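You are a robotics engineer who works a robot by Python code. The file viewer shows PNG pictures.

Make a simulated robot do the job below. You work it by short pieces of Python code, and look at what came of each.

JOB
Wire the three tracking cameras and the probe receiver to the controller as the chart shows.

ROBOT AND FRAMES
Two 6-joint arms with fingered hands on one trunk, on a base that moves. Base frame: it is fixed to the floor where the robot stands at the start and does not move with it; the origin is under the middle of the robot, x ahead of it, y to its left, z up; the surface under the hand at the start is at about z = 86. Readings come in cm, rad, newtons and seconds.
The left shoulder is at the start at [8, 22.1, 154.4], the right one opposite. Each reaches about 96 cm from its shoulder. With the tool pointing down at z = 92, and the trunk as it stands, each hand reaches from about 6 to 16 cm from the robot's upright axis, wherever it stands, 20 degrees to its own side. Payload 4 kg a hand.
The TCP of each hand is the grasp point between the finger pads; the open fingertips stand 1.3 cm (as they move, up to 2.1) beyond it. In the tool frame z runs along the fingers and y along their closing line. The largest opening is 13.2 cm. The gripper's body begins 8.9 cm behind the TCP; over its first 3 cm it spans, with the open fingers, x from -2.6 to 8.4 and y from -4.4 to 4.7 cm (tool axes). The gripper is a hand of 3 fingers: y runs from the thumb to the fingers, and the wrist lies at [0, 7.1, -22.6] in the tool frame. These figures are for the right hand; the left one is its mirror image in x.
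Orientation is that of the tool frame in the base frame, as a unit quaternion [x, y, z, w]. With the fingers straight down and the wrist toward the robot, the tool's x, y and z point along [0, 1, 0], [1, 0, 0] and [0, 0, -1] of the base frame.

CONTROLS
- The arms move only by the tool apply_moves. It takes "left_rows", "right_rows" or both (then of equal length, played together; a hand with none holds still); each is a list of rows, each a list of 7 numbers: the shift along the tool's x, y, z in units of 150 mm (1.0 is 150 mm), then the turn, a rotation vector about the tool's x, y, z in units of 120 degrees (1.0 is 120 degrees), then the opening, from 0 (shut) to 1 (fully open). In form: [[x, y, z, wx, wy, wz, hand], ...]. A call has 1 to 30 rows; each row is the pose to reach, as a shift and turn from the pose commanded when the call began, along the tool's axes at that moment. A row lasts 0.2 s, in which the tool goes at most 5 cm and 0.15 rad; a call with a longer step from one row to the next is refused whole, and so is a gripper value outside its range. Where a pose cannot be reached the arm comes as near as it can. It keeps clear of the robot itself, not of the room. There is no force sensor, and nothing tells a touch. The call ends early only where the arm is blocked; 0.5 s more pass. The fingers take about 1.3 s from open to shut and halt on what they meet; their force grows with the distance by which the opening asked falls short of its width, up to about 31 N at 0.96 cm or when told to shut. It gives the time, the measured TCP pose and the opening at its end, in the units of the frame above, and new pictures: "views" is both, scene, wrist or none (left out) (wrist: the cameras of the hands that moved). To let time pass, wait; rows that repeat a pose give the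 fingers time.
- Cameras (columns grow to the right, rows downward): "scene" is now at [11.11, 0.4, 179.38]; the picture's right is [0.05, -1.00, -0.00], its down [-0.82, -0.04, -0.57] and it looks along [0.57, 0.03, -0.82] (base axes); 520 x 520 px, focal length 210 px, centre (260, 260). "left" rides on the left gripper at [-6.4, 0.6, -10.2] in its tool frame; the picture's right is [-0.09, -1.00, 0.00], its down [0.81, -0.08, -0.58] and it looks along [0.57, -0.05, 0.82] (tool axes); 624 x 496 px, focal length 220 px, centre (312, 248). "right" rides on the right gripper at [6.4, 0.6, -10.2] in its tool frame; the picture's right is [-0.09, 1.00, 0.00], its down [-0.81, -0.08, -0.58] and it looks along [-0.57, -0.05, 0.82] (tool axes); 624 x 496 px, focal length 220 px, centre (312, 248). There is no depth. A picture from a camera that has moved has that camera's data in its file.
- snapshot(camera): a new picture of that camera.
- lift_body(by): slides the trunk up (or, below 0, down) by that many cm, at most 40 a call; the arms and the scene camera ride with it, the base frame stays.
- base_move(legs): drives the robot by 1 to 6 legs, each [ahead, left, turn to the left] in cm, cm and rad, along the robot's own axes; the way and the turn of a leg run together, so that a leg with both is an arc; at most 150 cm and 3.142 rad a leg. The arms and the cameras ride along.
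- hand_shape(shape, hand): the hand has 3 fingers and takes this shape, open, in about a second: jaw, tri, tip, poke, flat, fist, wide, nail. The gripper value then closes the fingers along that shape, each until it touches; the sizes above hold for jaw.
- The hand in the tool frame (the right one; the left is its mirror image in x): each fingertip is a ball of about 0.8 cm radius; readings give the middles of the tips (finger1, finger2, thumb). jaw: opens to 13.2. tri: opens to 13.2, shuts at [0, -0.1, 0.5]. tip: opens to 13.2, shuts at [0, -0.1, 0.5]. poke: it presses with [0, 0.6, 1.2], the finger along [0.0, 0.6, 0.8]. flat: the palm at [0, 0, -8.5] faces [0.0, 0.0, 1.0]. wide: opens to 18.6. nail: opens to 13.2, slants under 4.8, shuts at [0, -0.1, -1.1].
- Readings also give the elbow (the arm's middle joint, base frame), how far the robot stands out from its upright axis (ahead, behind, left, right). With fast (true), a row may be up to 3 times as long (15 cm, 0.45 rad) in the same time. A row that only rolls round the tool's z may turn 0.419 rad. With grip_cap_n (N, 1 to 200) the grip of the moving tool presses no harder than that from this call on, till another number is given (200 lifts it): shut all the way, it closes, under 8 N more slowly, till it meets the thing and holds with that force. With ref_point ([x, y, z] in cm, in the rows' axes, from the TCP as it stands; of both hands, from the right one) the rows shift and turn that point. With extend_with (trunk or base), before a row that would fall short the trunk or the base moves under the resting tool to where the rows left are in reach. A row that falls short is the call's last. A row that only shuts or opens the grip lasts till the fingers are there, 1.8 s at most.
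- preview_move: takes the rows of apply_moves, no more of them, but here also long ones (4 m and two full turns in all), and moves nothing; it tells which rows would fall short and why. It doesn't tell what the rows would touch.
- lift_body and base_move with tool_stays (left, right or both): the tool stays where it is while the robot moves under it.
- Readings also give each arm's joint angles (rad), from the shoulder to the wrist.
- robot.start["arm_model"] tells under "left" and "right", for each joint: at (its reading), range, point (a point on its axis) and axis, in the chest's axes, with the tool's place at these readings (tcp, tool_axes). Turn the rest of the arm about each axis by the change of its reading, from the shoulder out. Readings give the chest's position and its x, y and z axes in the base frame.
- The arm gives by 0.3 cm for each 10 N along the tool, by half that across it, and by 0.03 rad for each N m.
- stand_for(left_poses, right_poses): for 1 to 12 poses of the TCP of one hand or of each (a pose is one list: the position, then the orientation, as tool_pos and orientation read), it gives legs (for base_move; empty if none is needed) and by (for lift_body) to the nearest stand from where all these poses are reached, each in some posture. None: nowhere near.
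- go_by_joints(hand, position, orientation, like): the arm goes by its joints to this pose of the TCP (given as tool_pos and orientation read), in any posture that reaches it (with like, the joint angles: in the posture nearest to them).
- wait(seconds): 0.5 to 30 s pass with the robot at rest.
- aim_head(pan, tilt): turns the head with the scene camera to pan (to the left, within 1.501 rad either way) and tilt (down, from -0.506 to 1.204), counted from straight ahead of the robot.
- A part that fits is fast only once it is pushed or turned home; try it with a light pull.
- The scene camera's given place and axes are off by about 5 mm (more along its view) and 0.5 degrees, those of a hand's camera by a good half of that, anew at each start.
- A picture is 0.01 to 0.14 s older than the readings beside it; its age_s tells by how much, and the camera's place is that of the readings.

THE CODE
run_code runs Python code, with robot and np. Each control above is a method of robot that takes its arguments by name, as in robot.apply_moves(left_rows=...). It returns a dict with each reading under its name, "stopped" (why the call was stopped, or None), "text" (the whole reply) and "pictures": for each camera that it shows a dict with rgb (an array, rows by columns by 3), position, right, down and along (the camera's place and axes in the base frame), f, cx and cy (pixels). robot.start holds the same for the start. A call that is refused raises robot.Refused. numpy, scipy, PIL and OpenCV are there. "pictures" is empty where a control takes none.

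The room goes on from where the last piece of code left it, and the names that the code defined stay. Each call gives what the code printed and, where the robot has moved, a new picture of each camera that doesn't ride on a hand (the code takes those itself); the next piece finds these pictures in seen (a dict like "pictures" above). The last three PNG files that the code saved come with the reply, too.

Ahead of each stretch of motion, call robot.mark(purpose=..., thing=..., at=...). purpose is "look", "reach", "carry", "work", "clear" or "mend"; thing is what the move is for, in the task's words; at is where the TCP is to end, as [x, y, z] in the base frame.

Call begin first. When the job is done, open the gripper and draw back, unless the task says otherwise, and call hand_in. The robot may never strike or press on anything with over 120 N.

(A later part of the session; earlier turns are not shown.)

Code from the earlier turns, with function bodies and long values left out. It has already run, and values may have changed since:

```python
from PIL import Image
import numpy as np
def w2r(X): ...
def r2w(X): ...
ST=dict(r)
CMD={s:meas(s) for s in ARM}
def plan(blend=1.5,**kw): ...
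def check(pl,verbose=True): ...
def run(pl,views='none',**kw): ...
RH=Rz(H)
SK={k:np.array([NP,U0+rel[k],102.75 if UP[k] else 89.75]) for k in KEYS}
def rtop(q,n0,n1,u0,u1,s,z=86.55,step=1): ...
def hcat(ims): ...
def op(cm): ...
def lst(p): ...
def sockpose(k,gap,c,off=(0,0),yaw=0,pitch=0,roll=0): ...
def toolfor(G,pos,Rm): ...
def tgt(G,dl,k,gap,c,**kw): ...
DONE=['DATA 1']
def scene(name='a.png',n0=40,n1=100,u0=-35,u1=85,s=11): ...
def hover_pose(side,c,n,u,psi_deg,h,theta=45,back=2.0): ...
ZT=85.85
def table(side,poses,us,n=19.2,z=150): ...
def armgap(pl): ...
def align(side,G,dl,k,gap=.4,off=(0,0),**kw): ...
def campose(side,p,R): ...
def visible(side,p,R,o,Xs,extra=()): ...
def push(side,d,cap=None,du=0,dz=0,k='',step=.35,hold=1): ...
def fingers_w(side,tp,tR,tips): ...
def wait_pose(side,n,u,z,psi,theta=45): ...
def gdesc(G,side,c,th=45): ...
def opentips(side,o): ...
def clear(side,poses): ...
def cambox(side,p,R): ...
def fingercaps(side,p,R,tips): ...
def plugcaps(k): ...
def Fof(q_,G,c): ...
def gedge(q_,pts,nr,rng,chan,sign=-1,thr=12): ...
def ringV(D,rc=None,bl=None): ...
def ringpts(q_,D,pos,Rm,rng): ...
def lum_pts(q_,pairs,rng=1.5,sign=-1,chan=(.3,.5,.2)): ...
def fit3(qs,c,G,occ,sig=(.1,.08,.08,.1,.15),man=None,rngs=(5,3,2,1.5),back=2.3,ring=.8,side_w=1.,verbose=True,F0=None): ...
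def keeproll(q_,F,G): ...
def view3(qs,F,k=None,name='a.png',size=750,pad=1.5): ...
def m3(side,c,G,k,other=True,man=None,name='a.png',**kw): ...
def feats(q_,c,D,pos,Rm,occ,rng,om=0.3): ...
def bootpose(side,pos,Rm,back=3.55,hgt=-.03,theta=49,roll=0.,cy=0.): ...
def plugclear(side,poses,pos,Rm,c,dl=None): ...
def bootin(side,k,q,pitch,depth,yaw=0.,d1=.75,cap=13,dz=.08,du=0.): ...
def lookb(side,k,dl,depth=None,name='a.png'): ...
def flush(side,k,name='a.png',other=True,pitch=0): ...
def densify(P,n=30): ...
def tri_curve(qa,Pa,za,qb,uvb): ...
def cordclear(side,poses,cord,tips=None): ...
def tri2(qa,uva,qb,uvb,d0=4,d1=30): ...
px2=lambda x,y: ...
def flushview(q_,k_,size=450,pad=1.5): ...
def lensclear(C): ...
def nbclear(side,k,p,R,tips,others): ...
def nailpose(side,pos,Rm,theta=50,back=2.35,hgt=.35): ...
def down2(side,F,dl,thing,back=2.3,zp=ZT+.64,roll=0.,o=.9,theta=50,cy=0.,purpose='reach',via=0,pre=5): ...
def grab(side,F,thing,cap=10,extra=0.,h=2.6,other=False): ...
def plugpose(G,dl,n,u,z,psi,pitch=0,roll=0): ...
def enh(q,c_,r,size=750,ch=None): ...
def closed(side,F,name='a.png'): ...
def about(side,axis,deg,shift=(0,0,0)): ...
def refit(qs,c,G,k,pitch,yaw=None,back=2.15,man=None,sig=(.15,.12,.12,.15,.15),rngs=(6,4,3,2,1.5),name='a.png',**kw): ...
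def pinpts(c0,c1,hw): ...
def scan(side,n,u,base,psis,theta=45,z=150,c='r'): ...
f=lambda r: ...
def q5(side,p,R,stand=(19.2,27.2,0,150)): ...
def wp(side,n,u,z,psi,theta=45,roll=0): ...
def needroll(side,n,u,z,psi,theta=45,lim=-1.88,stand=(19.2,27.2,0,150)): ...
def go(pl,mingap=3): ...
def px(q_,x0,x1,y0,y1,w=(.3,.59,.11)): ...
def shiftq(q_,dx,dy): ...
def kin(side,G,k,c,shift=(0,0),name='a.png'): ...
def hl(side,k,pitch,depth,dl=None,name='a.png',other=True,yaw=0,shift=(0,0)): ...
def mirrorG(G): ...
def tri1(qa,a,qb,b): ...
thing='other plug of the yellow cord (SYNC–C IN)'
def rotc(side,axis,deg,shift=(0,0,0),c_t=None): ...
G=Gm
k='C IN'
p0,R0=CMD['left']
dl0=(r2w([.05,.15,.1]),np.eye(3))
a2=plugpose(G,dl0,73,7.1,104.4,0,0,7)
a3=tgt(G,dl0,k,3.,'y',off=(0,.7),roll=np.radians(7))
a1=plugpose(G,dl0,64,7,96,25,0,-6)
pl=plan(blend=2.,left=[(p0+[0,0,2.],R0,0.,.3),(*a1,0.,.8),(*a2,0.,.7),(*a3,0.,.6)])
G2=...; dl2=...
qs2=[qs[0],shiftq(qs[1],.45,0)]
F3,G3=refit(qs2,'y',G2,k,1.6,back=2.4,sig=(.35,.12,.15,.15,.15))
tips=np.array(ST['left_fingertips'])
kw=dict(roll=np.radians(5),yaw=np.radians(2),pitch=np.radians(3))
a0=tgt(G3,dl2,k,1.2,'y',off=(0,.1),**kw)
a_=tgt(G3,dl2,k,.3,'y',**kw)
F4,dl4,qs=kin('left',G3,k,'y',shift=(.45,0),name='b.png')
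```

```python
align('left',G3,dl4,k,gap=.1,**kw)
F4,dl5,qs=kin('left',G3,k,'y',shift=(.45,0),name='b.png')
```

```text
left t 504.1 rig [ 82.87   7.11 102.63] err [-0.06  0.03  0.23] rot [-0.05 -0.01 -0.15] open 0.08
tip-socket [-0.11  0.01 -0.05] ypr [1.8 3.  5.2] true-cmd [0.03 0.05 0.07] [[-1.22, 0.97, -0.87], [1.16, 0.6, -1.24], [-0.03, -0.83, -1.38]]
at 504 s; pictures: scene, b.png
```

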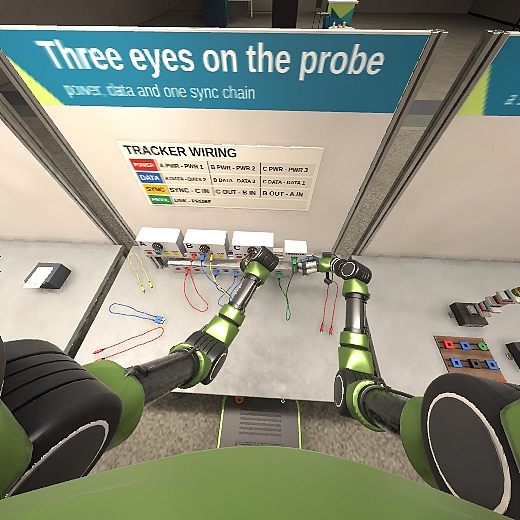

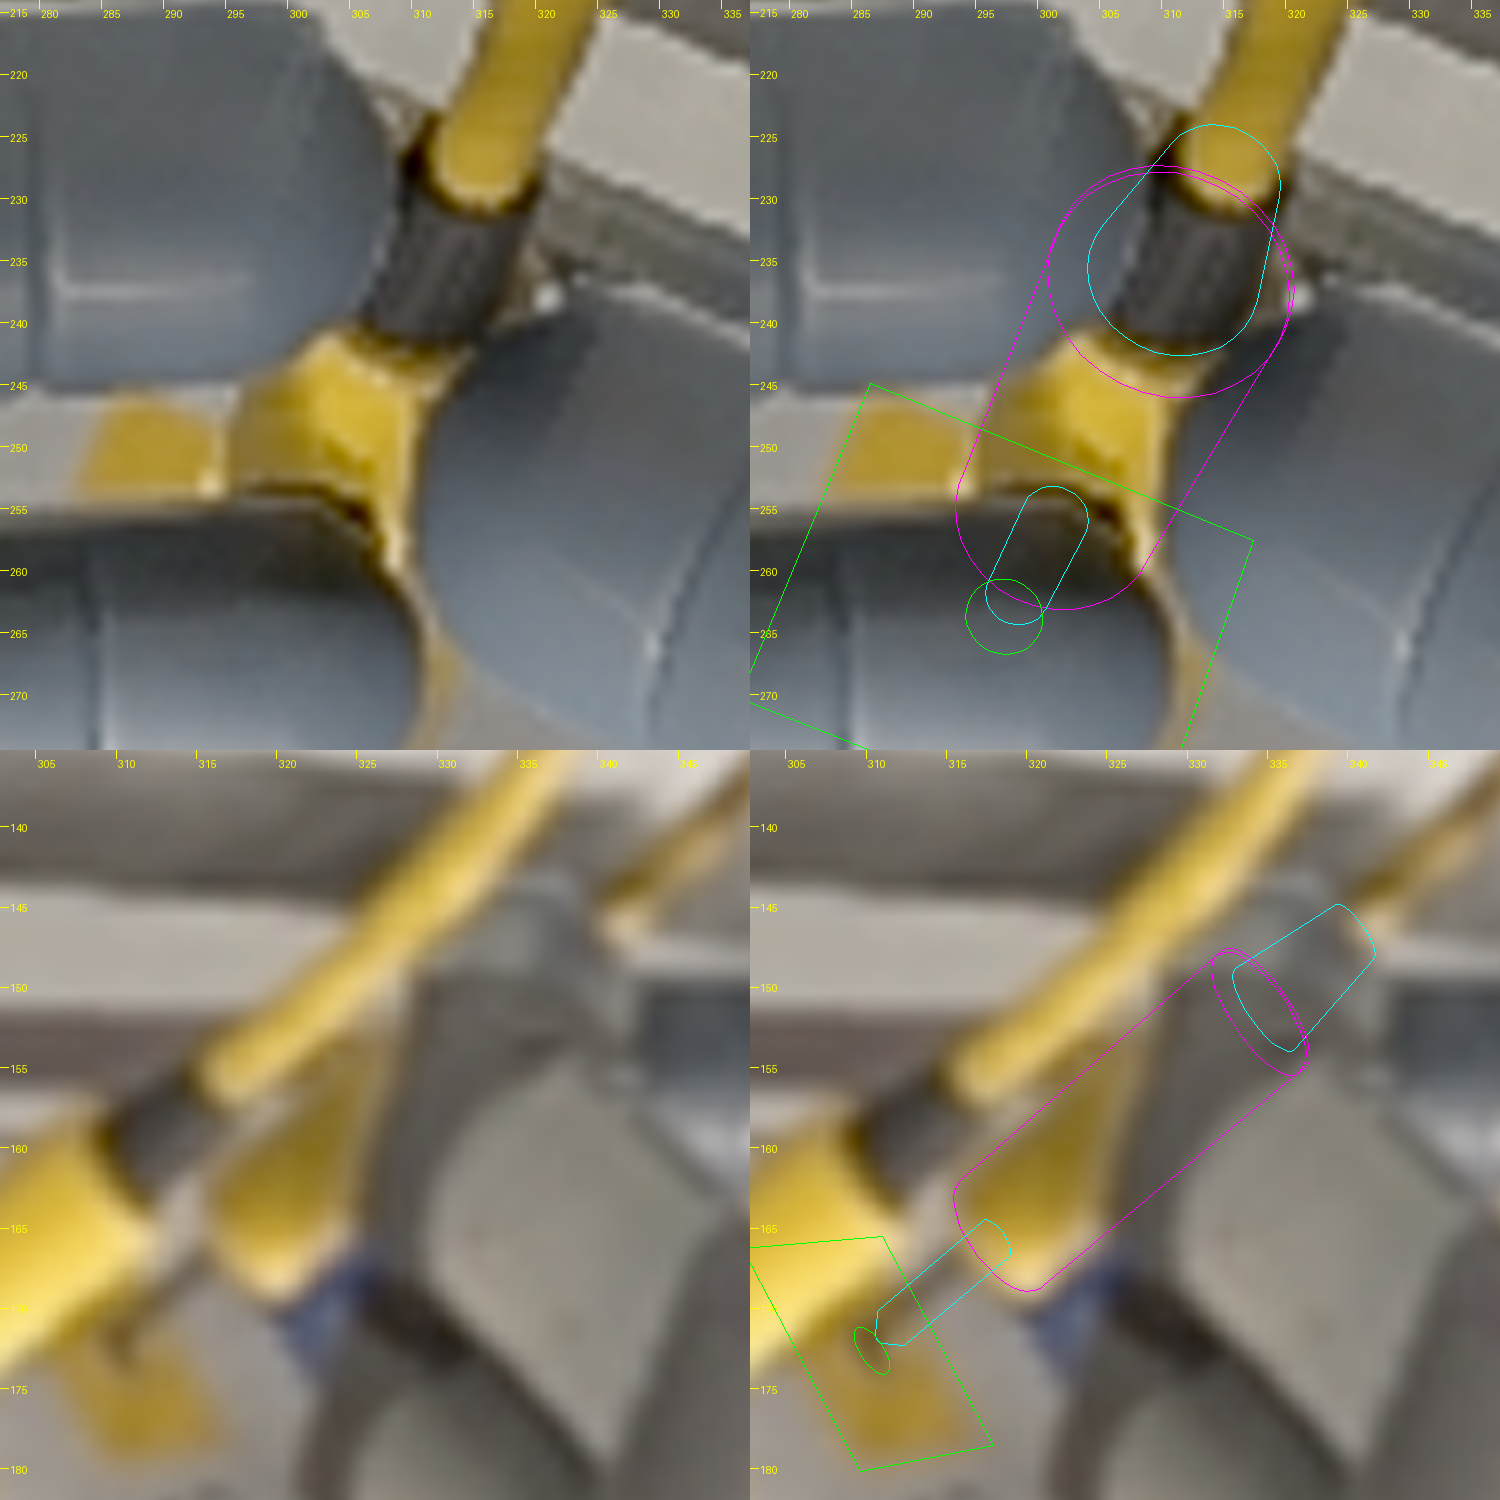

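```python
push('left',.5,cap=10,dz=.04,k=k,step=.25)
F4,dl6,qs=kin('left',G3,k,'y',shift=(.45,0),name='b.png'); print('lag',w2r(dl6[0]-dl5[0]).round(2))
```

```text
left t 505.3 rig [ 83.32   7.16 102.46] err [-0.11  0.09  0.02] rot [ 0.06  0.02 -0.12] open 0.0
tip-socket [ 0.38  0.06 -0.02] ypr [1.8 3.  5.2] true-cmd [0.02 0.11 0.06] [[-1.22, 0.97, -0.87], [1.18, 0.4, -1.12], [-0.06, -0.75, -1.35]]
lag [-0.01  0.05 -0.01]
at 505 s; pictures: scene, b.png
```

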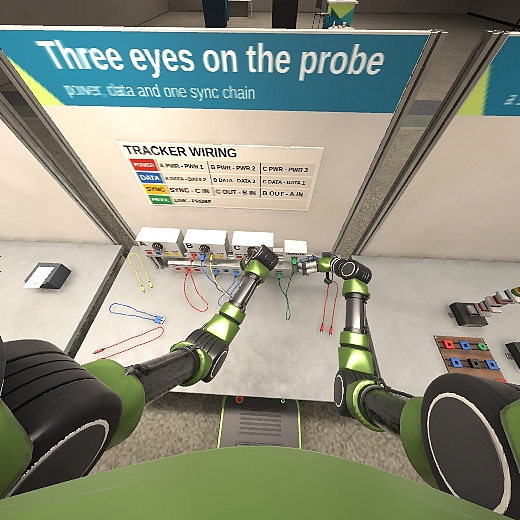

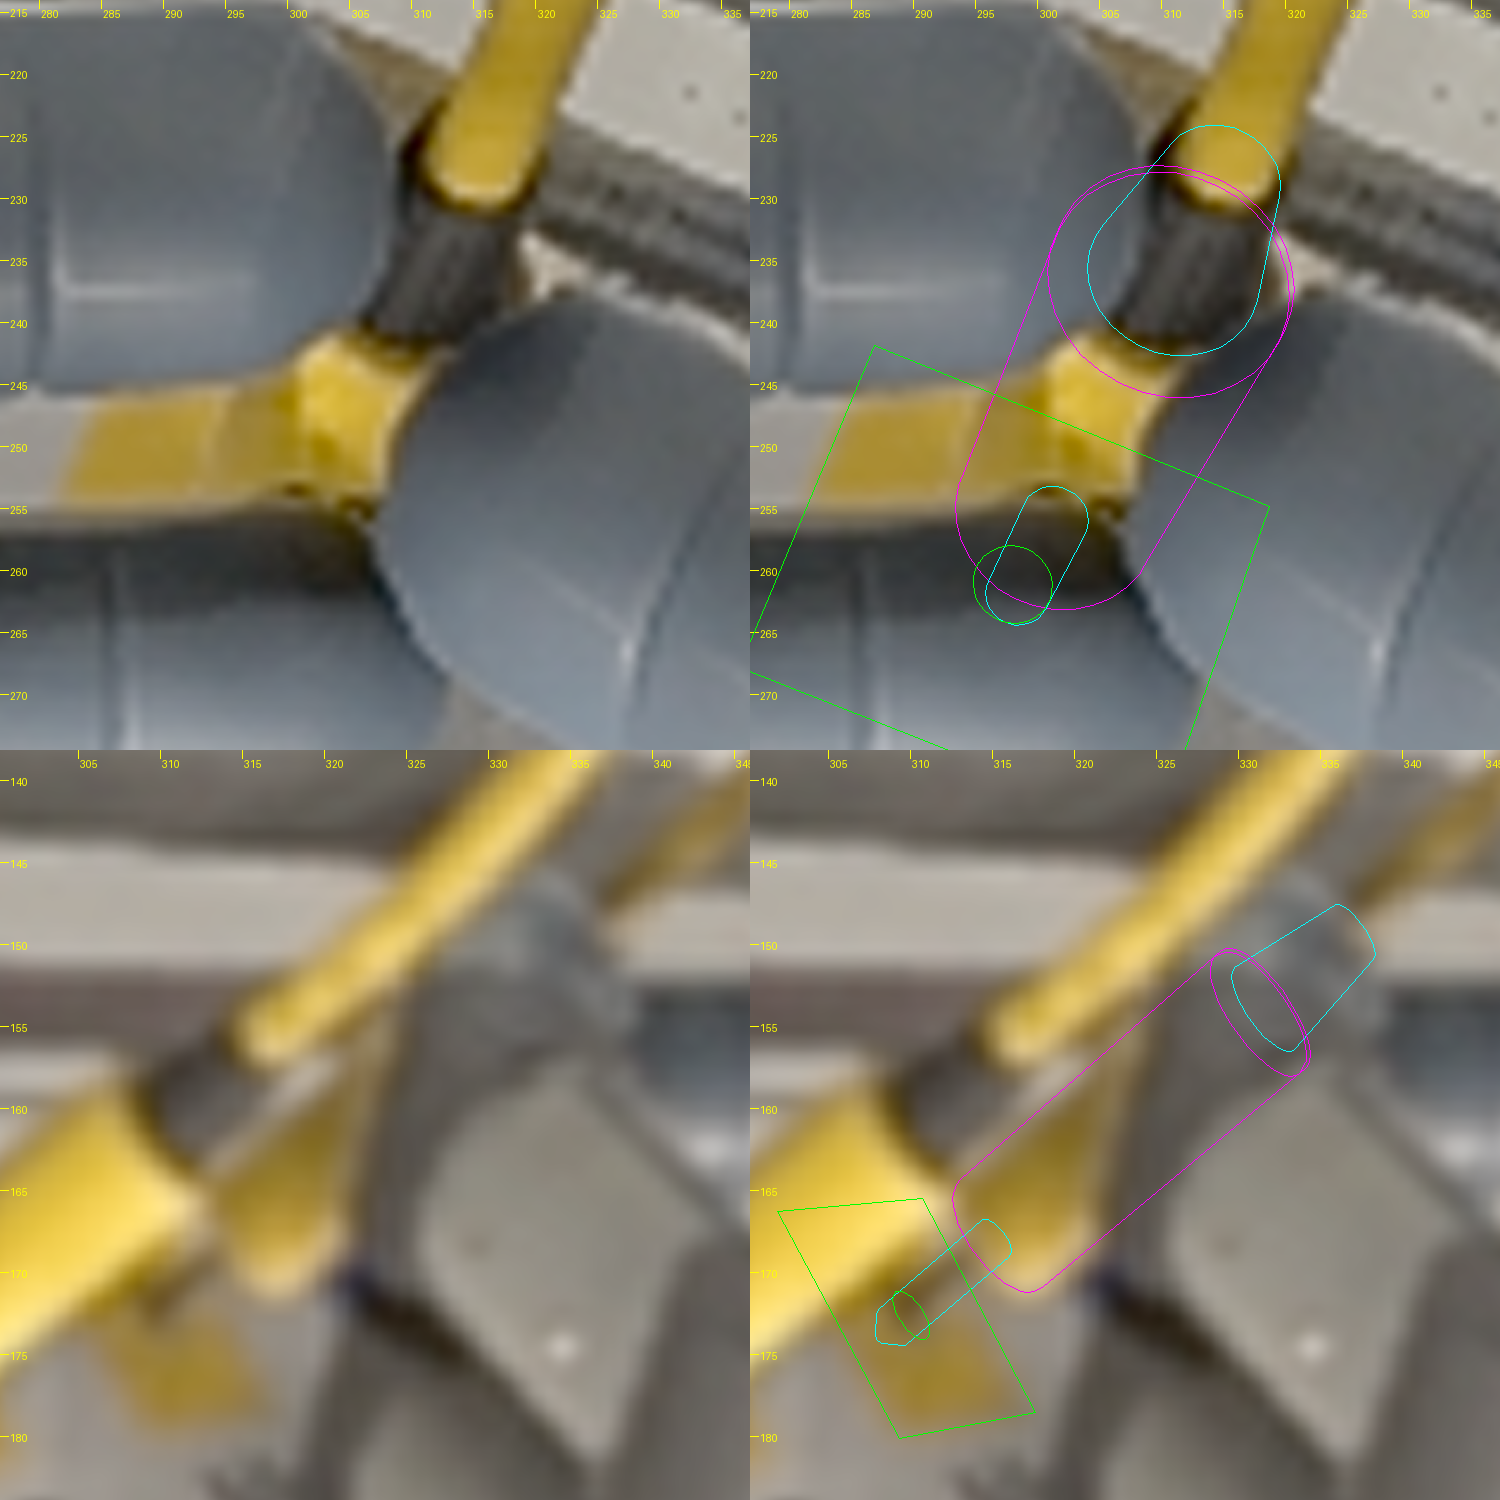

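```python
rows=[(*tgt(G3,dl6,k,-g_,'y',off=(0,.02),roll=np.radians(5),yaw=np.radians(y_),pitch=np.radians(p_)),0.) for g_,y_,p_ in [(.48,1,1.5),(.65,.3,.3),(.9,0,0),(1.15,0,0),(1.4,0,0),(1.4,0,0)]]
robot.mark(purpose='work',thing='plug into C IN: press home',at=lst(rows[-1][0]))
run({'left':rows},grip_cap_n=12)
F4,dl7,qs=kin('left',G3,k,'y',shift=(.45,0),name='b.png'); print('lag',w2r(dl7[0]-dl6[0]).round(2))
```

```text
left t 506.9 rig [ 84.04   7.24 102.68] err [-0.41  0.12  0.03] rot [ 0.21  0.08 -0.  ] open 0.0
tip-socket [ 1.11 -0.09 -0.05] ypr [ 0.1 -0.   5. ] true-cmd [-0.27  0.01 -0.01] [[-1.19, 0.95, -1.03], [1.2, 0.26, -1.28], [-0.06, -0.75, -1.35]]
lag [-0.29 -0.09 -0.07]
at 507 s; pictures: scene, b.png
```

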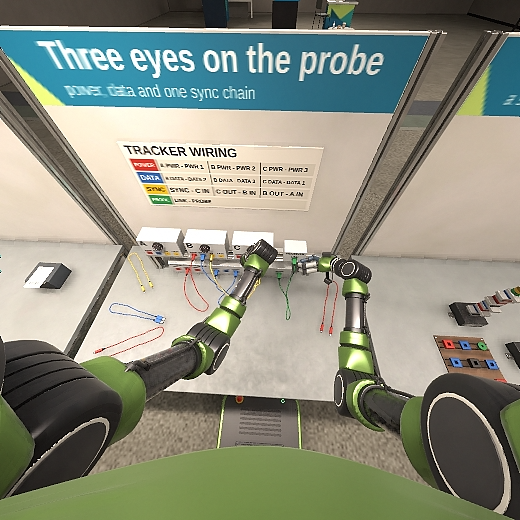

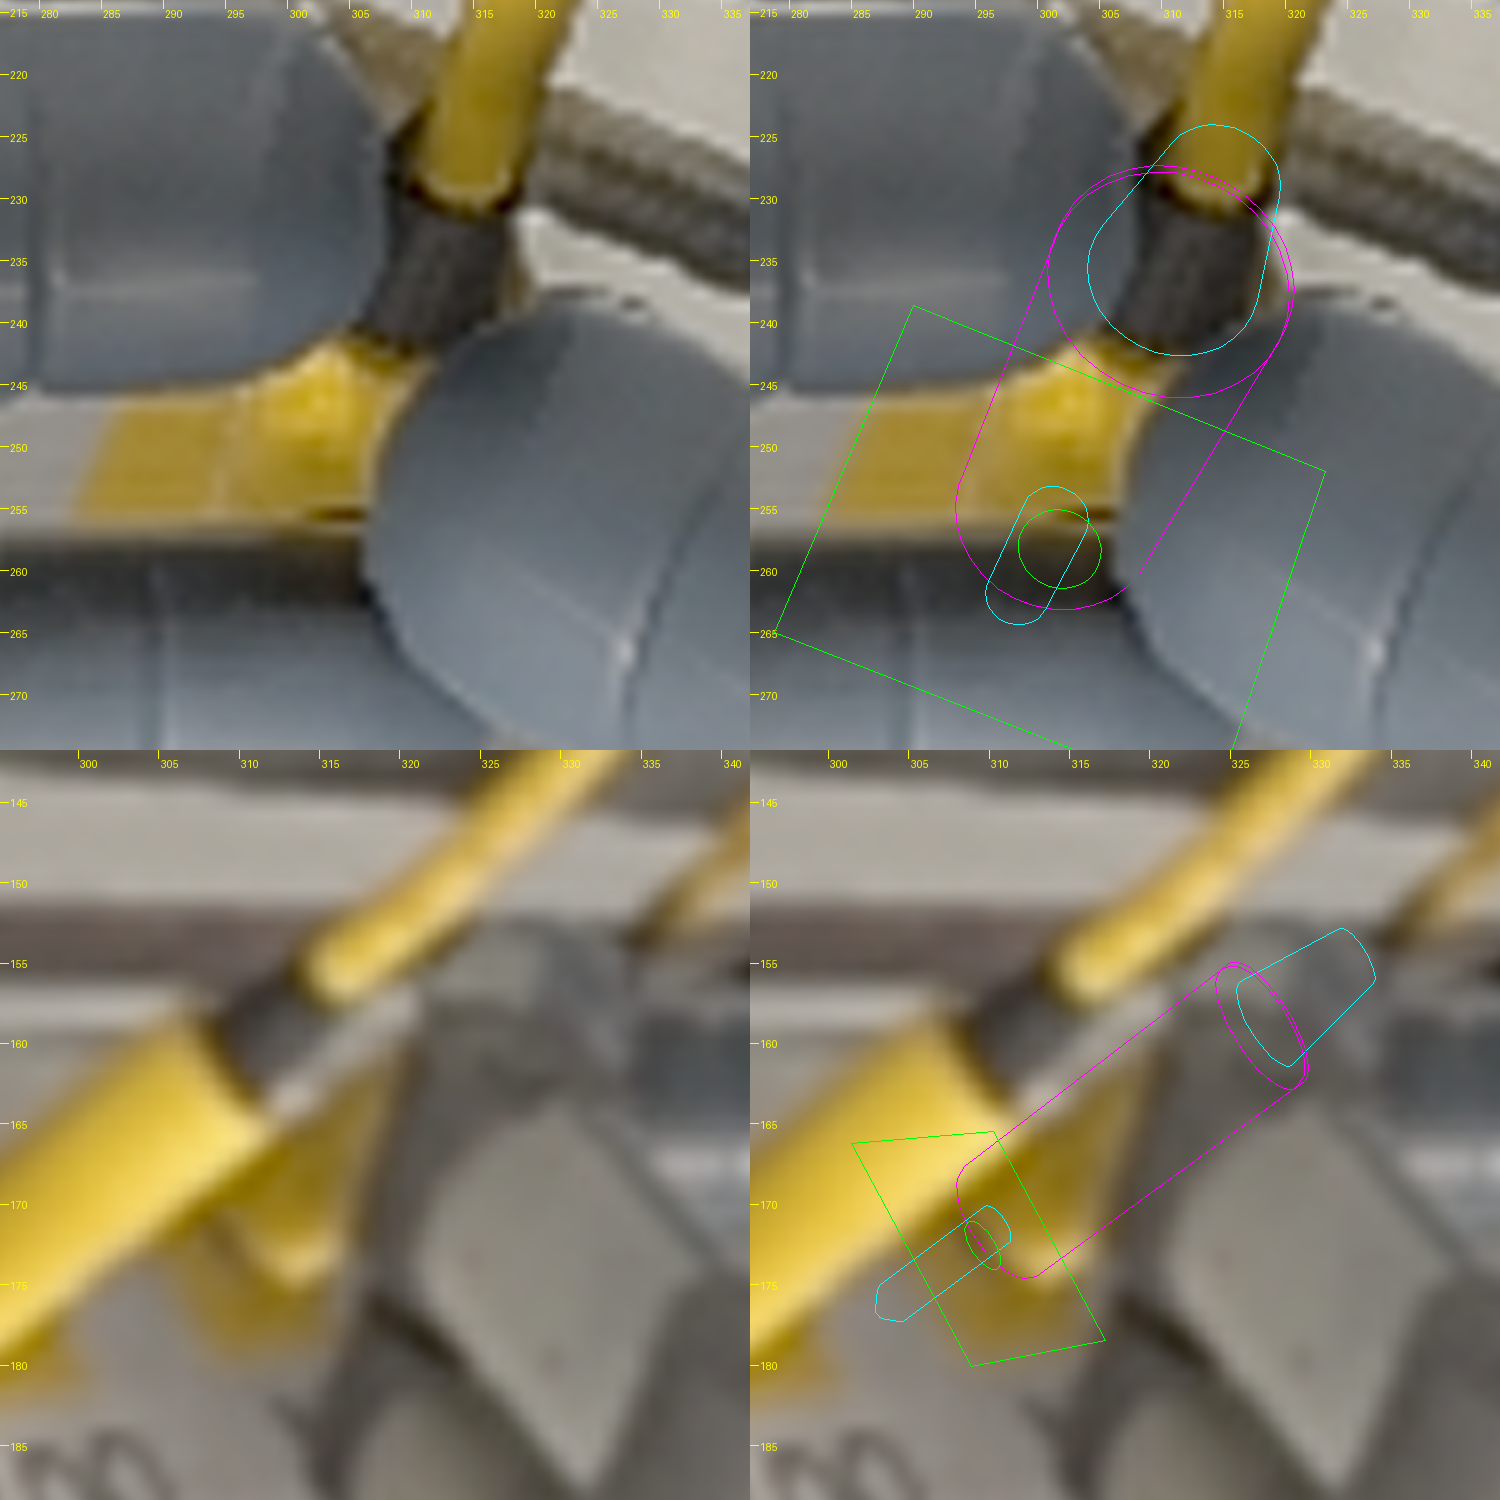

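```python
push('left',.85,cap=13,du=.06,dz=.04,k=k,step=.3)
qq=lookb('left',k,dl6,name='b.png')
```

```text
left t 508.0 rig [ 84.55   7.2  102.67] err [-0.74  0.03 -0.02] rot [ 0.12  0.18 -0.15] open 0.0
lag [-0.62 -0.04 -0.15] tips [[-1.19, 0.95, -1.03], [1.21, 0.24, -1.41], [-0.06, -0.75, -1.35]] rel seated plug [[-2.97, -1.01, 0.18], [-1.22, 0.32, 1.43], [-2.36, 0.98, 0.43]]
at 508 s; pictures: scene, b.png
```

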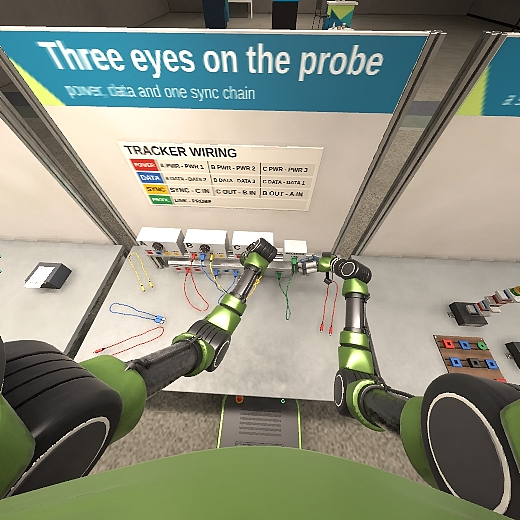

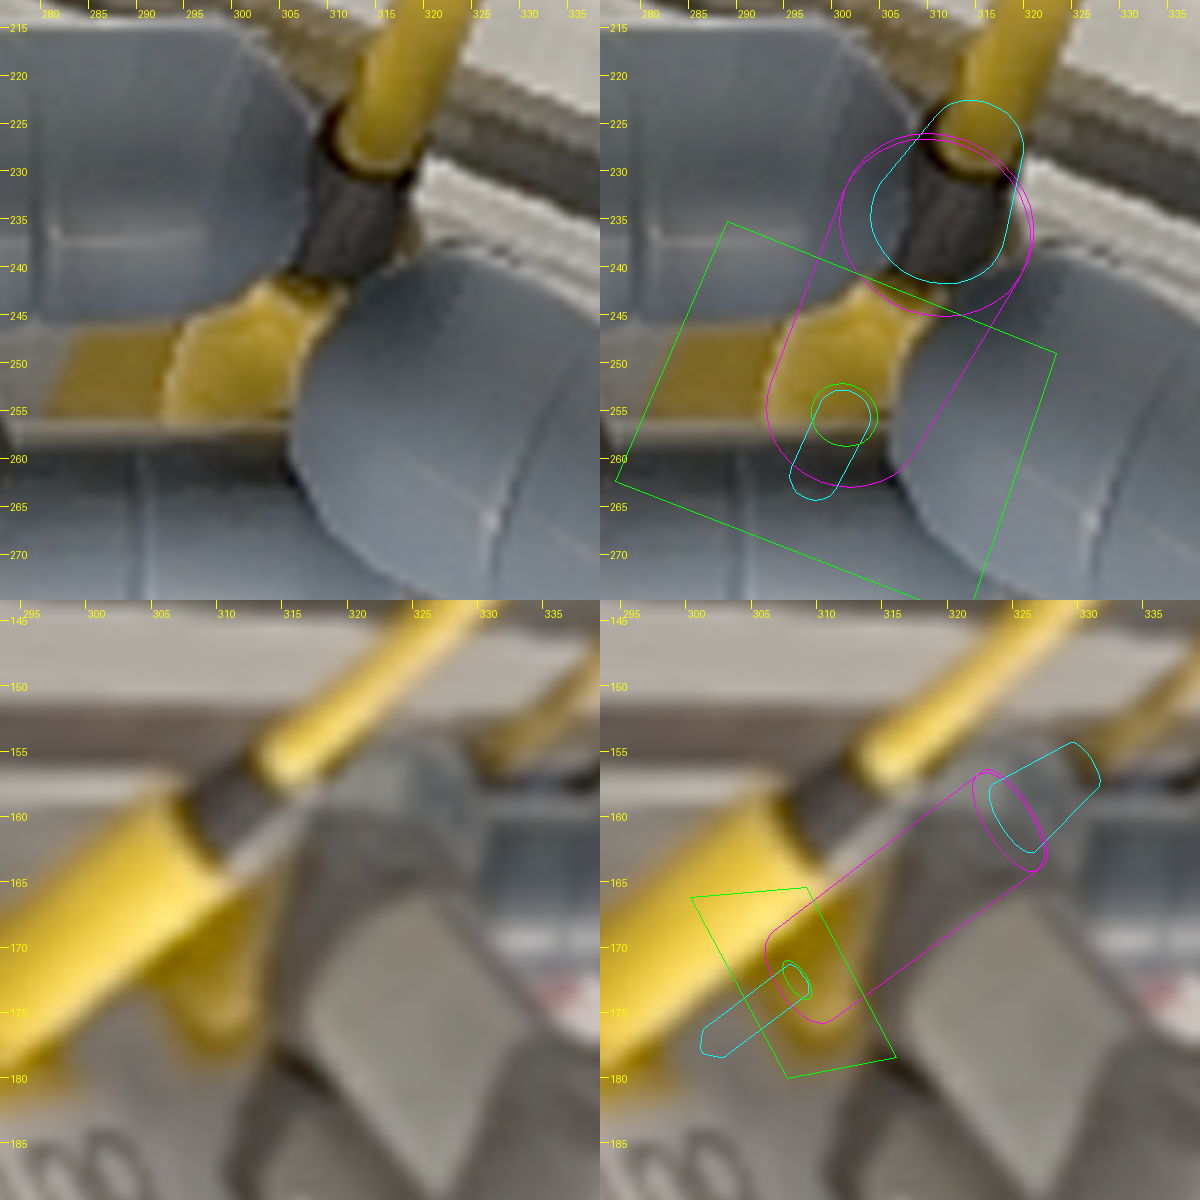

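```python
push('left',-.9,cap=9,k=k,step=.45)
qq=lookb('left',k,dl6,name='b.png')
qS=scene('c.png',40,100,-42,45,11)
```

```text
left t 509.0 rig [ 84.47   7.34 102.83] err [0.08 0.16 0.14] rot [ 0.02 -0.18  0.09] open 0.0
lag [ 0.19 -0.02 -0.09] tips [[-1.17, 0.95, -0.89], [1.17, 0.39, -1.33], [-0.06, -0.75, -1.35]] rel seated plug [[-2.97, -1.01, 0.13], [-1.29, 0.18, 1.45], [-2.45, 0.99, 0.49]]
at 509 s; pictures: scene, b.png, c.png
```

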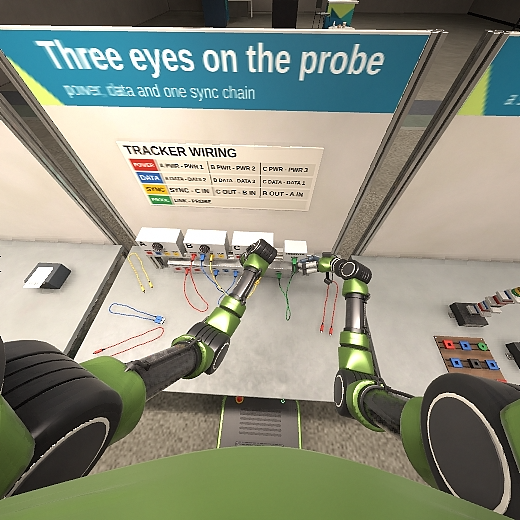

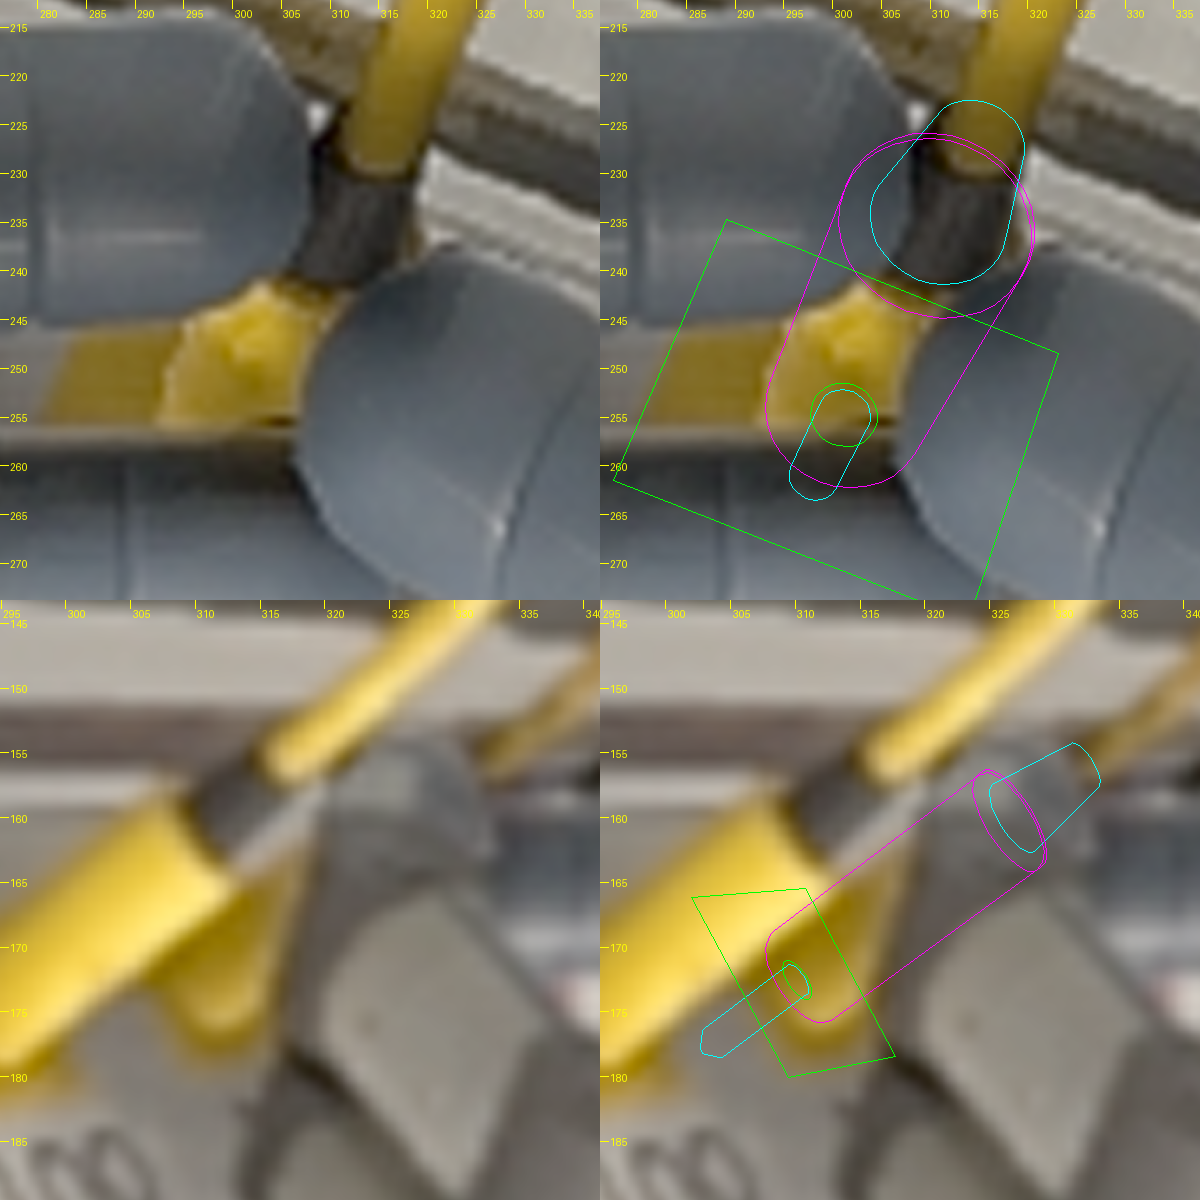

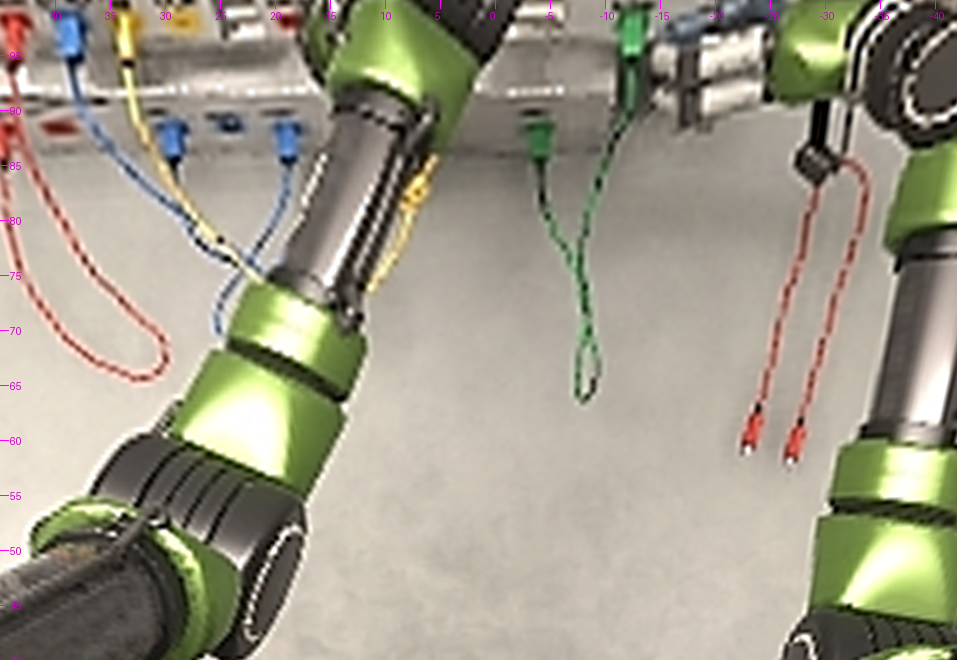

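```python
DONE.append('C IN'); G_CIN=G3
print(ST['chest position'],ST['robot x, y, heading'])
for (n_,u_) in [(61.5,-23.3),(66,-25),(66,-29)]:
    print(n_,u_)
    for ps in (120,130,140,160,176,190,200,210,220):
        print(ps,end=' '); table('right',[wp('right',n_,u_,86.7,ps,45,5),wp('right',n_,u_,86.7,ps,38,5),wp('right',n_,u_,86.7,ps,45,12)],[2.6],n=18.9,z=157.5)
rtop(qS,54,90,-40,-16,28,z=86.2,step=2).save('a.png')
```

```text
[19.27, -2.72, 157.62] [19.0, -2.13, -0.248]
61.5 -23.3
120 right 18.9 2.6 157.5 ['0.30[0.7 -1.2 2.7|1.1]', '0.28[0.6 -1.2 2.7|1.2]', '0.19[0.6 -1.3 2.8|1.0]']
130 right 18.9 2.6 157.5 ['0.42[0.7 -1.3 2.6|1.0]', '0.41[0.6 -1.3 2.6|1.1]', '0.31[0.6 -1.3 2.7|1.0]']
140 right 18.9 2.6 157.5 ['0.53[0.7 -1.4 2.5|0.9]', '0.54[0.6 -1.3 2.5|1.1]', '0.43[0.6 -1.4 2.6|0.9]']
160 right 18.9 2.6 157.5 ['0.41[0.6 -1.5 2.2|0.7]', '0.55[0.6 -1.5 2.2|1.0]', '0.43[0.5 -1.4 2.3|0.8]']
176 right 18.9 2.6 157.5 ['0.30[0.5 -1.5 2.1|0.6]', '0.46[0.5 -1.5 2.0|0.9]', '0.37[0.4 -1.5 2.2|0.7]']
190 right 18.9 2.6 157.5 ['0.25[0.4 -1.6 1.9|0.6]', '0.39[0.4 -1.6 1.9|0.9]', '0.36[0.3 -1.6 2.0|0.7]']
200 right 18.9 2.6 157.5 ['0.25[0.4 -1.6 1.8|0.6]', '0.35[0.4 -1.7 1.8|0.8]', '0.38[0.3 -1.6 1.9|0.7]']
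210 right 18.9 2.6 157.5 ['0.27[0.3 -1.7 1.7|0.6]', '0.30[0.3 -1.7 1.7|0.9]', '0.36[0.2 -1.6 1.8|0.7]']
220 right 18.9 2.6 157.5 ['0.30[0.2 -1.7 1.6|0.7]', '0.26[0.3 -1.7 1.5|0.9]', '0.32[0.2 -1.7 1.7|0.8]']
66 -25
120 right 18.9 2.6 157.5 ['0.34[0.7 -1.2 2.7|0.8]', '0.31[0.7 -1.2 2.7|1.0]', '0.23[0.6 -1.2 2.8|0.8]']
130 right 18.9 2.6 157.5 ['0.37[0.7 -1.2 2.5|0.7]', '0.45[0.7 -1.2 2.6|0.9]', '0.33[0.6 -1.2 2.6|0.7]']
140 right 18.9 2.6 157.5 ['0.21[0.7 -1.3 2.4|0.5]', '0.50[0.6 -1.3 2.4|0.8]', '0.18[0.6 -1.2 2.5|0.5]']
160 right 18.9 2.6 157.5 ['far', '0.33[0.6 -1.4 2.2|0.7]', 'far']
176 right 18.9 2.6 157.5 ['far', '0.19[0.5 -1.4 2.0|0.5]', 'far']
190 right 18.9 2.6 157.5 ['far', '0.11[0.4 -1.5 1.8|0.4]', 'far']
200 right 18.9 2.6 157.5 ['far', '0.09[0.4 -1.5 1.7|0.4]', 'far']
210 right 18.9 2.6 157.5 ['far', '0.12[0.3 -1.6 1.6|0.5]', 'far']
220 right 18.9 2.6 157.5 ['far', '0.19[0.2 -1.6 1.5|0.5]', '-0.07[0.1 -1.5 1.6|0.3]']
66 -29
120 right 18.9 2.6 157.5 ['0.37[0.7 -1.2 2.6|0.7]', '0.39[0.7 -1.2 2.6|0.9]', '0.32[0.6 -1.2 2.7|0.7]']
130 right 18.9 2.6 157.5 ['0.21[0.7 -1.2 2.4|0.5]', '0.50[0.6 -1.2 2.5|0.8]', '0.16[0.6 -1.2 2.5|0.5]']
140 right 18.9 2.6 157.5 ['far', '0.40[0.6 -1.3 2.3|0.7]', 'far']
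160 right 18.9 2.6 157.5 ['far', '0.19[0.6 -1.4 2.1|0.5]', 'far']
176 right 18.9 2.6 157.5 ['far', '0.00[0.5 -1.4 1.9|0.3]', 'far']
190 right 18.9 2.6 157.5 ['far', 'far', 'far']
200 right 18.9 2.6 157.5 ['far', 'far', 'far']
210 right 18.9 2.6 157.5 ['far', '0.01[0.3 -1.5 1.5|0.3]', 'far']
220 right 18.9 2.6 157.5 ['far', '0.13[0.2 -1.6 1.4|0.5]', 'far']
at 509 s; pictures: a.png
```

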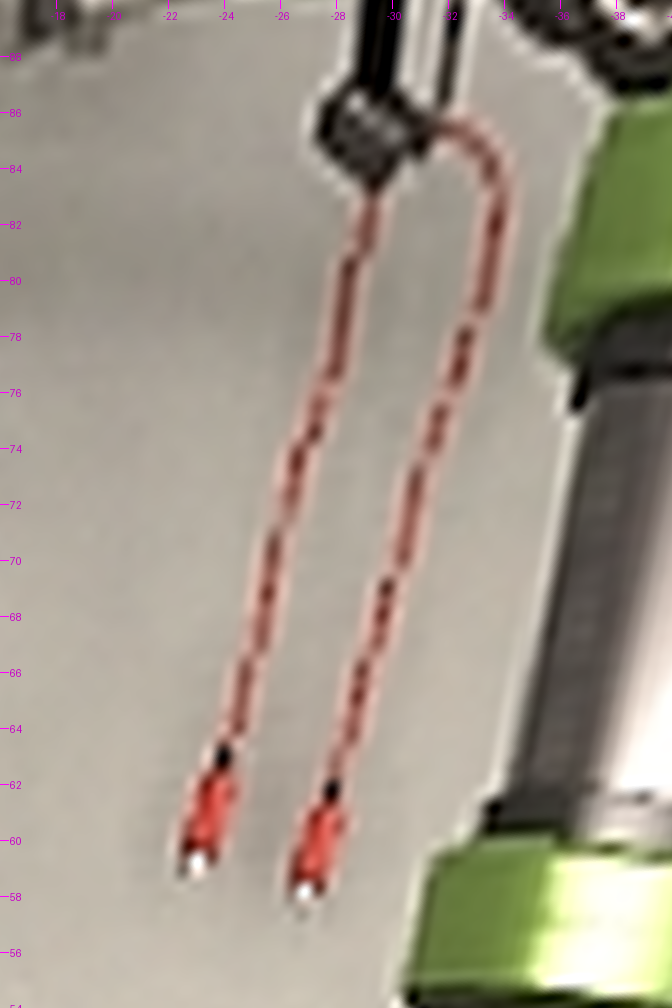

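```python
for z in (157.5,155,153):
    print('trunk',z)
    table('right',[wp('right',61.8,-23.5,86.7,176,42,5),wp('right',65,-28.6,86.8,213,42,5),wp('right',66,-28.8,86.8,213,42,5)],[2.6],n=18.9,z=z)
    for (n_,u_,z_) in [(62,-24,92),(60,-15,98),(62,0,104)]:
        print((n_,u_,z_),[(ps,needroll('right',n_,u_,z_,ps,42,stand=(18.9,2.6,0,z))) for ps in (-160,-140,-120,-100,-80,-60,-40,-20)])
```

```text
trunk 157.5
right 18.9 2.6 157.5 ['0.41[0.5 -1.5 2.1|0.7]', 'far', 'far']
(62, -24, 92) [(-160, (0, np.float64(0.4), np.float64(1.8))), (-140, (16, np.float64(0.1), np.float64(1.7))), (-120, (20, np.float64(-0.0), np.float64(1.4))), (-100, (20, np.float64(-0.2), np.float64(1.1))), (-80, (16, np.float64(-0.3), np.float64(0.8))), (-60, (8, np.float64(-0.4), np.float64(0.4))), (-40, (0, np.float64(-0.6), np.float64(0.1))), (-20, (0, np.float64(-0.7), np.float64(-0.2)))]
(60, -15, 98) [(-160, (28, np.float64(0.2), np.float64(2.3))), (-140, (36, np.float64(-0.0), np.float64(2.1))), (-120, (36, np.float64(-0.1), np.float64(1.8))), (-100, (32, np.float64(-0.2), np.float64(1.5))), (-80, (28, np.float64(-0.2), np.float64(1.1))), (-60, (24, np.float64(-0.3), np.float64(0.7))), (-40, (16, np.float64(-0.4), np.float64(0.3))), (-20, (0, np.float64(-0.7), np.float64(-0.0)))]
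(62, 0, 104) [(-160, (64, np.float64(-0.3), np.float64(2.8))), (-140, (56, np.float64(-0.3), np.float64(2.5))), (-120, (52, np.float64(-0.3), np.float64(2.2))), (-100, (48, np.float64(-0.3), np.float64(1.8))), (-80, (44, np.float64(-0.3), np.float64(1.5))), (-60, (40, np.float64(-0.3), np.float64(1.1))), (-40, (32, np.float64(-0.3), np.float64(0.7))), (-20, (24, np.float64(-0.4), np.float64(0.2)))]
trunk 155
right 18.9 2.6 155 ['0.37[0.5 -1.6 2.1|0.9]', '0.27[0.2 -1.7 1.6|0.6]', '0.18[0.2 -1.7 1.6|0.5]']
(62, -24, 92) [(-160, (16, np.float64(0.2), np.float64(2.0))), (-140, (24, np.float64(0.0), np.float64(1.8))), (-120, (24, np.float64(-0.1), np.float64(1.5))), (-100, (24, np.float64(-0.2), np.float64(1.2))), (-80, (20, np.float64(-0.3), np.float64(0.8))), (-60, (12, np.float64(-0.4), np.float64(0.4))), (-40, (0, np.float64(-0.6), np.float64(0.1))), (-20, (0, np.float64(-0.7), np.float64(-0.2)))]
(60, -15, 98) [(-160, (52, np.float64(-0.2), np.float64(2.5))), (-140, (48, np.float64(-0.2), np.float64(2.2))), (-120, (44, np.float64(-0.2), np.float64(1.9))), (-100, (40, np.float64(-0.2), np.float64(1.5))), (-80, (32, np.float64(-0.2), np.float64(1.1))), (-60, (28, np.float64(-0.3), np.float64(0.7))), (-40, (20, np.float64(-0.4), np.float64(0.3))), (-20, (8, np.float64(-0.6), np.float64(-0.1)))]
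(62, 0, 104) [(-160, (88, np.float64(-0.6), np.float64(3.0))), (-140, (80, np.float64(-0.6), np.float64(2.6))), (-120, (64, np.float64(-0.5), np.float64(2.2))), (-100, (56, np.float64(-0.4), np.float64(1.9))), (-80, (48, np.float64(-0.3), np.float64(1.5))), (-60, (44, np.float64(-0.3), np.float64(1.1))), (-40, (36, np.float64(-0.3), np.float64(0.7))), (-20, (28, np.float64(-0.3), np.float64(0.2)))]
trunk 153
right 18.9 2.6 153 ['0.30[0.5 -1.7 2.1|1.0]', '0.17[0.2 -1.8 1.6|0.8]', '0.20[0.2 -1.8 1.6|0.7]']
(62, -24, 92) [(-160, (24, np.float64(0.1), np.float64(2.1))), (-140, (32, np.float64(-0.1), np.float64(1.8))), (-120, (32, np.float64(-0.1), np.float64(1.5))), (-100, (28, np.float64(-0.2), np.float64(1.2))), (-80, (24, np.float64(-0.3), np.float64(0.8))), (-60, (16, np.float64(-0.4), np.float64(0.4))), (-40, (4, np.float64(-0.6), np.float64(0.0))), (-20, (0, np.float64(-0.7), np.float64(-0.3)))]
(60, -15, 98) [(-160, (76, np.float64(-0.6), np.float64(2.7))), (-140, (56, np.float64(-0.3), np.float64(2.2))), (-120, (48, np.float64(-0.3), np.float64(1.9))), (-100, (44, np.float64(-0.3), np.float64(1.5))), (-80, (36, np.float64(-0.3), np.float64(1.1))), (-60, (32, np.float64(-0.3), np.float64(0.7))), (-40, (24, np.float64(-0.4), np.float64(0.3))), (-20, (8, np.float64(-0.6), np.float64(-0.1)))]
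(62, 0, 104) [(-160, (96, np.float64(-0.7), np.float64(3.1))), (-140, None), (-120, (72, np.float64(-0.6), np.float64(2.3))), (-100, (60, np.float64(-0.5), np.float64(1.9))), (-80, (52, np.float64(-0.4), np.float64(1.5))), (-60, (44, np.float64(-0.3), np.float64(1.1))), (-40, (40, np.float64(-0.3), np.float64(0.7))), (-20, (32, np.float64(-0.3), np.float64(0.2)))]
at 509 s; pictures: none, as the robot has not moved
```

```python
print('right cam now',w2r(qq[1]['position']))
GRr=mirrorG(G_CIN); print(gdesc(GRr,'right','r'))
pR,RR=toolfor(GRr,*sockpose('C PWR',.3,'r',roll=np.radians(-3)))
pos_,Rm_=sockpose('C PWR',.3,'r'); Xs=[r2w(SK['C PWR']),pos_+Rm_[:,0]*.5,pos_,pos_-Rm_[:,0]*.6]
extra=fingers_w('right',pR,RR,opentips('right',.6))
def segd(a,b,P):
    t=np.clip((P-a)@(b-a)/((b-a)@(b-a)),0,1); return np.linalg.norm(a+t[:,None]*(b-a)-P,axis=1)
OB=np.vstack([A for k_ in ['B IN','B DATA','B PWR'] for A in plugcaps(k_)])
for (n_,u_,z_,ps,th) in [(79,33.5,110,-75,65),(79,31,112,-75,62),(78,30,112,-72,62),(78,28,111,-70,62),(77,28,112,-65,60)]:
    p_,R_=wait_pose('left',n_,u_,z_,ps,th); qv=campose('left',p_,R_)
    print((n_,u_,z_,ps,th),'cam',w2r(qv['position']).round(1),'dist',round(np.linalg.norm(qv['position']-Xs[0]),1),visible('left',p_,R_,2,Xs,extra),'past B plugs',round(float((segd(qv['position'],Xs[0],OB[:,:3])-OB[:,3]).min()),2),'max n',round(float((fingercaps('left',p_,R_,opentips('left',2))[:,:3]@RH)[:,0].max()),1))
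    table('left',[(p_,R_)],[2.6],n=18.9,z=155.5)
    qa=q5('left',p_,R_,stand=(18.9,2.6,0,155.5)); qb=q5('right',pR,RR,stand=(18.9,2.6,0,155.5))
table('right',[(pR,RR)],[2.6,10],n=18.9,z=155.5)
table('right',[toolfor(GRr,*sockpose('C PWR',.3,'r',roll=np.radians(r_))) for r_ in (-10,0,10)],[2.6,10],n=18.9,z=157.5)
```

```text
right cam now [ 72.765 -20.238 109.059]
('front face from pinch', array([ 2.78, -0.81,  0.34]), 'yaw,pitch,roll', array([-17.8,  12.8,  -3.8]))
(79, 33.5, 110, -75, 65) cam [ 72.6  42.9 109.2] dist 31.3 ([[315.0, 171.0], [312.0, 168.0], [309.0, 166.0], [305.0, 163.0]], [10.6, 7.1, 5.1, 3.9]) past B plugs 2.92 max n 82.9
left 18.9 2.6 155.5 ['0.41[0.8 -1.3 -2.6|1.5]']
(79, 31, 112, -75, 62) cam [ 72.6  40.4 111.7] dist 29.9 ([[328.0, 165.0], [324.0, 161.0], [321.0, 159.0], [318.0, 156.0]], [9.1, 6.2, 4.3, 2.9]) past B plugs 4.31 max n 82.9
left 18.9 2.6 155.5 ['0.51[0.7 -1.3 -2.5|1.6]']
(78, 30, 112, -72, 62) cam [ 71.1  39.1 111.7] dist 29.5 ([[332.0, 166.0], [328.0, 163.0], [326.0, 160.0], [322.0, 157.0]], [7.8, 5.5, 3.8, 0.1]) past B plugs 4.7 max n 81.6
left 18.9 2.6 155.5 ['0.57[0.7 -1.3 -2.4|1.7]']
(78, 28, 111, -70, 62) cam [ 70.8  36.8 110.7] dist 27.6 ([[334.0, 172.0], [331.0, 168.0], [328.0, 166.0], [324.0, 163.0]], [7.7, 5.4, 2.0, -1.5]) past B plugs 4.87 max n 81.3
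left 18.9 2.6 155.5 ['0.62[0.6 -1.2 -2.4|1.7]']
(77, 28, 112, -65, 60) cam [ 69.   36.1 112.1] dist 28.5 ([[331.0, 168.0], [327.0, 164.0], [325.0, 162.0], [322.0, 159.0]], [5.4, 2.2, -1.2, -5.1]) past B plugs 5.75 max n 79.8
left 18.9 2.6 155.5 ['0.72[0.5 -1.2 -2.3|1.8]']
right 18.9 2.6 155.5 ['0.36[-0.6 -1.6 -0.5|1.0]']
right 18.9 10 155.5 ['0.34[-0.6 -1.7 -0.7|1.2]']
right 18.9 2.6 157.5 ['0.39[-0.7 -1.6 -0.5|0.8]', '0.43[-0.5 -1.6 -0.5|1.0]', '0.50[-0.4 -1.5 -0.5|1.1]']
right 18.9 10 157.5 ['0.35[-0.7 -1.7 -0.6|1.1]', '0.41[-0.5 -1.6 -0.6|1.2]', '0.48[-0.4 -1.5 -0.6|1.3]']
at 509 s; pictures: none, as the robot has not moved
```

```python
p0,R0=CMD['left']; pL,RL=wait_pose('left',79,29,112,-76,63)
wl=[(p0+r2w([-.25,-.05,.1]),R0,op(1.0),.3),(p0+r2w([-2.5,0,2.2]),R0,op(1.3),.4),(p0+r2w([-8,3,7]),R0,op(2),.7),(*wait_pose('left',74,22,113,-50,55),op(2),.8),(pL,RL,op(2),.6)]
thing='plug of the third red cord (C PWR-PWR 3)'
ph,Rh=hover_pose('right','r',61.1,-23.4,172,4.2,theta=42,back=2.35)
wr=[(*wp('right',72,-17,110,60,60),op(2),.8),(*wp('right',65,-23,104,0,46),op(2),1.),(*wp('right',63,-25,97,-55,42,16),op(2),1.),(*wp('right',62,-25,94,-100,42,28),op(2),1.),(*wp('right',62,-25,93,-140,42,25),op(1.8),1.),(*wp('right',62,-24,92,-165,42,10),op(1.6),1.),(ph,Rh,op(1.6),.7)]
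pl=plan(blend=1.2,left=wl,right=wr); print(check(pl),armgap(pl),clear('right',pl['right'][::3]),clear('left',pl['left'][::3]))
print([round(float((cambox('right',p,R)@RH)[:,2].min()-ZT),1) for p,R,o in pl['right'][::3]])
green=np.vstack([np.linspace(r2w(a),r2w(b),10) for a,b in [((82,-9.8,102.7),(76,-9,99)),((76,-9,99),(70,-8,90)),((70,-8,90),(64,-8,86.3))]])
print(cordclear('right',pl['right'][::2],green))
print([f(nbclear('left','C IN',p,R,opentips('left',o*13.2),['C DATA','C OUT'])) for p,R,o in pl['left'][:6]])
```

```text
left rows 39 min margin [1.42 1.02 0.49 2.12 0.21 0.47] max step 0.09 end q [ 0.45  0.21  0.    1.58  0.74 -1.23 -2.53]
right rows 39 min margin [1.61 0.78 0.46 2.16 0.19 0.75] max step 0.21 end q [ 0.26  0.31  0.    0.97  0.6  -1.68  2.14]
True 10.9 ('max n', [82.5, 74.0, 70.4, 68.4, 67.8, 67.4, 66.9, 66.6, 66.0, 66.0, 67.3, 68.1, 69.2], 'min z', [22.84, 22.47, 20.23, 18.01, 15.29, 12.22, 9.37, 7.55, 5.92, 5.47, 5.17, 4.81, 4.27]) ('max n', [86.0, 85.7, 84.2, 81.5, 78.6, 77.5, 76.8, 76.3, 76.2, 77.4, 79.4, 81.5, 83.5], 'min z', [16.33, 16.45, 17.86, 20.16, 22.7, 23.68, 24.34, 25.03, 25.76, 25.86, 25.6, 25.29, 24.98])
[21.8, 22.4, 21.2, 20.0, 17.8, 15.4, 13.4, 11.9, 10.8, 10.3, 9.6, 8.4, 7.5]
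[6.9, 11.7, 13.3, 13.8, 14.2, 14.6, 14.6, 14.7, 14.9, 15.4, 15.9, 15.3, 13.4, 11.9, 10.8, 10.1, 9.7, 9.7, 9.9, 10.3]
[[0.09, 0.54, 0.36, 1.89], [0.06, 0.53, 0.39, 1.98], [0.03, 0.51, 0.45, 2.06], [0.12, 0.63, 0.59, 2.04], [0.52, 0.99, 0.97, 1.87], [1.03, 1.55, 1.55, 1.71]]
at 509 s; pictures: none, as the robot has not moved
```

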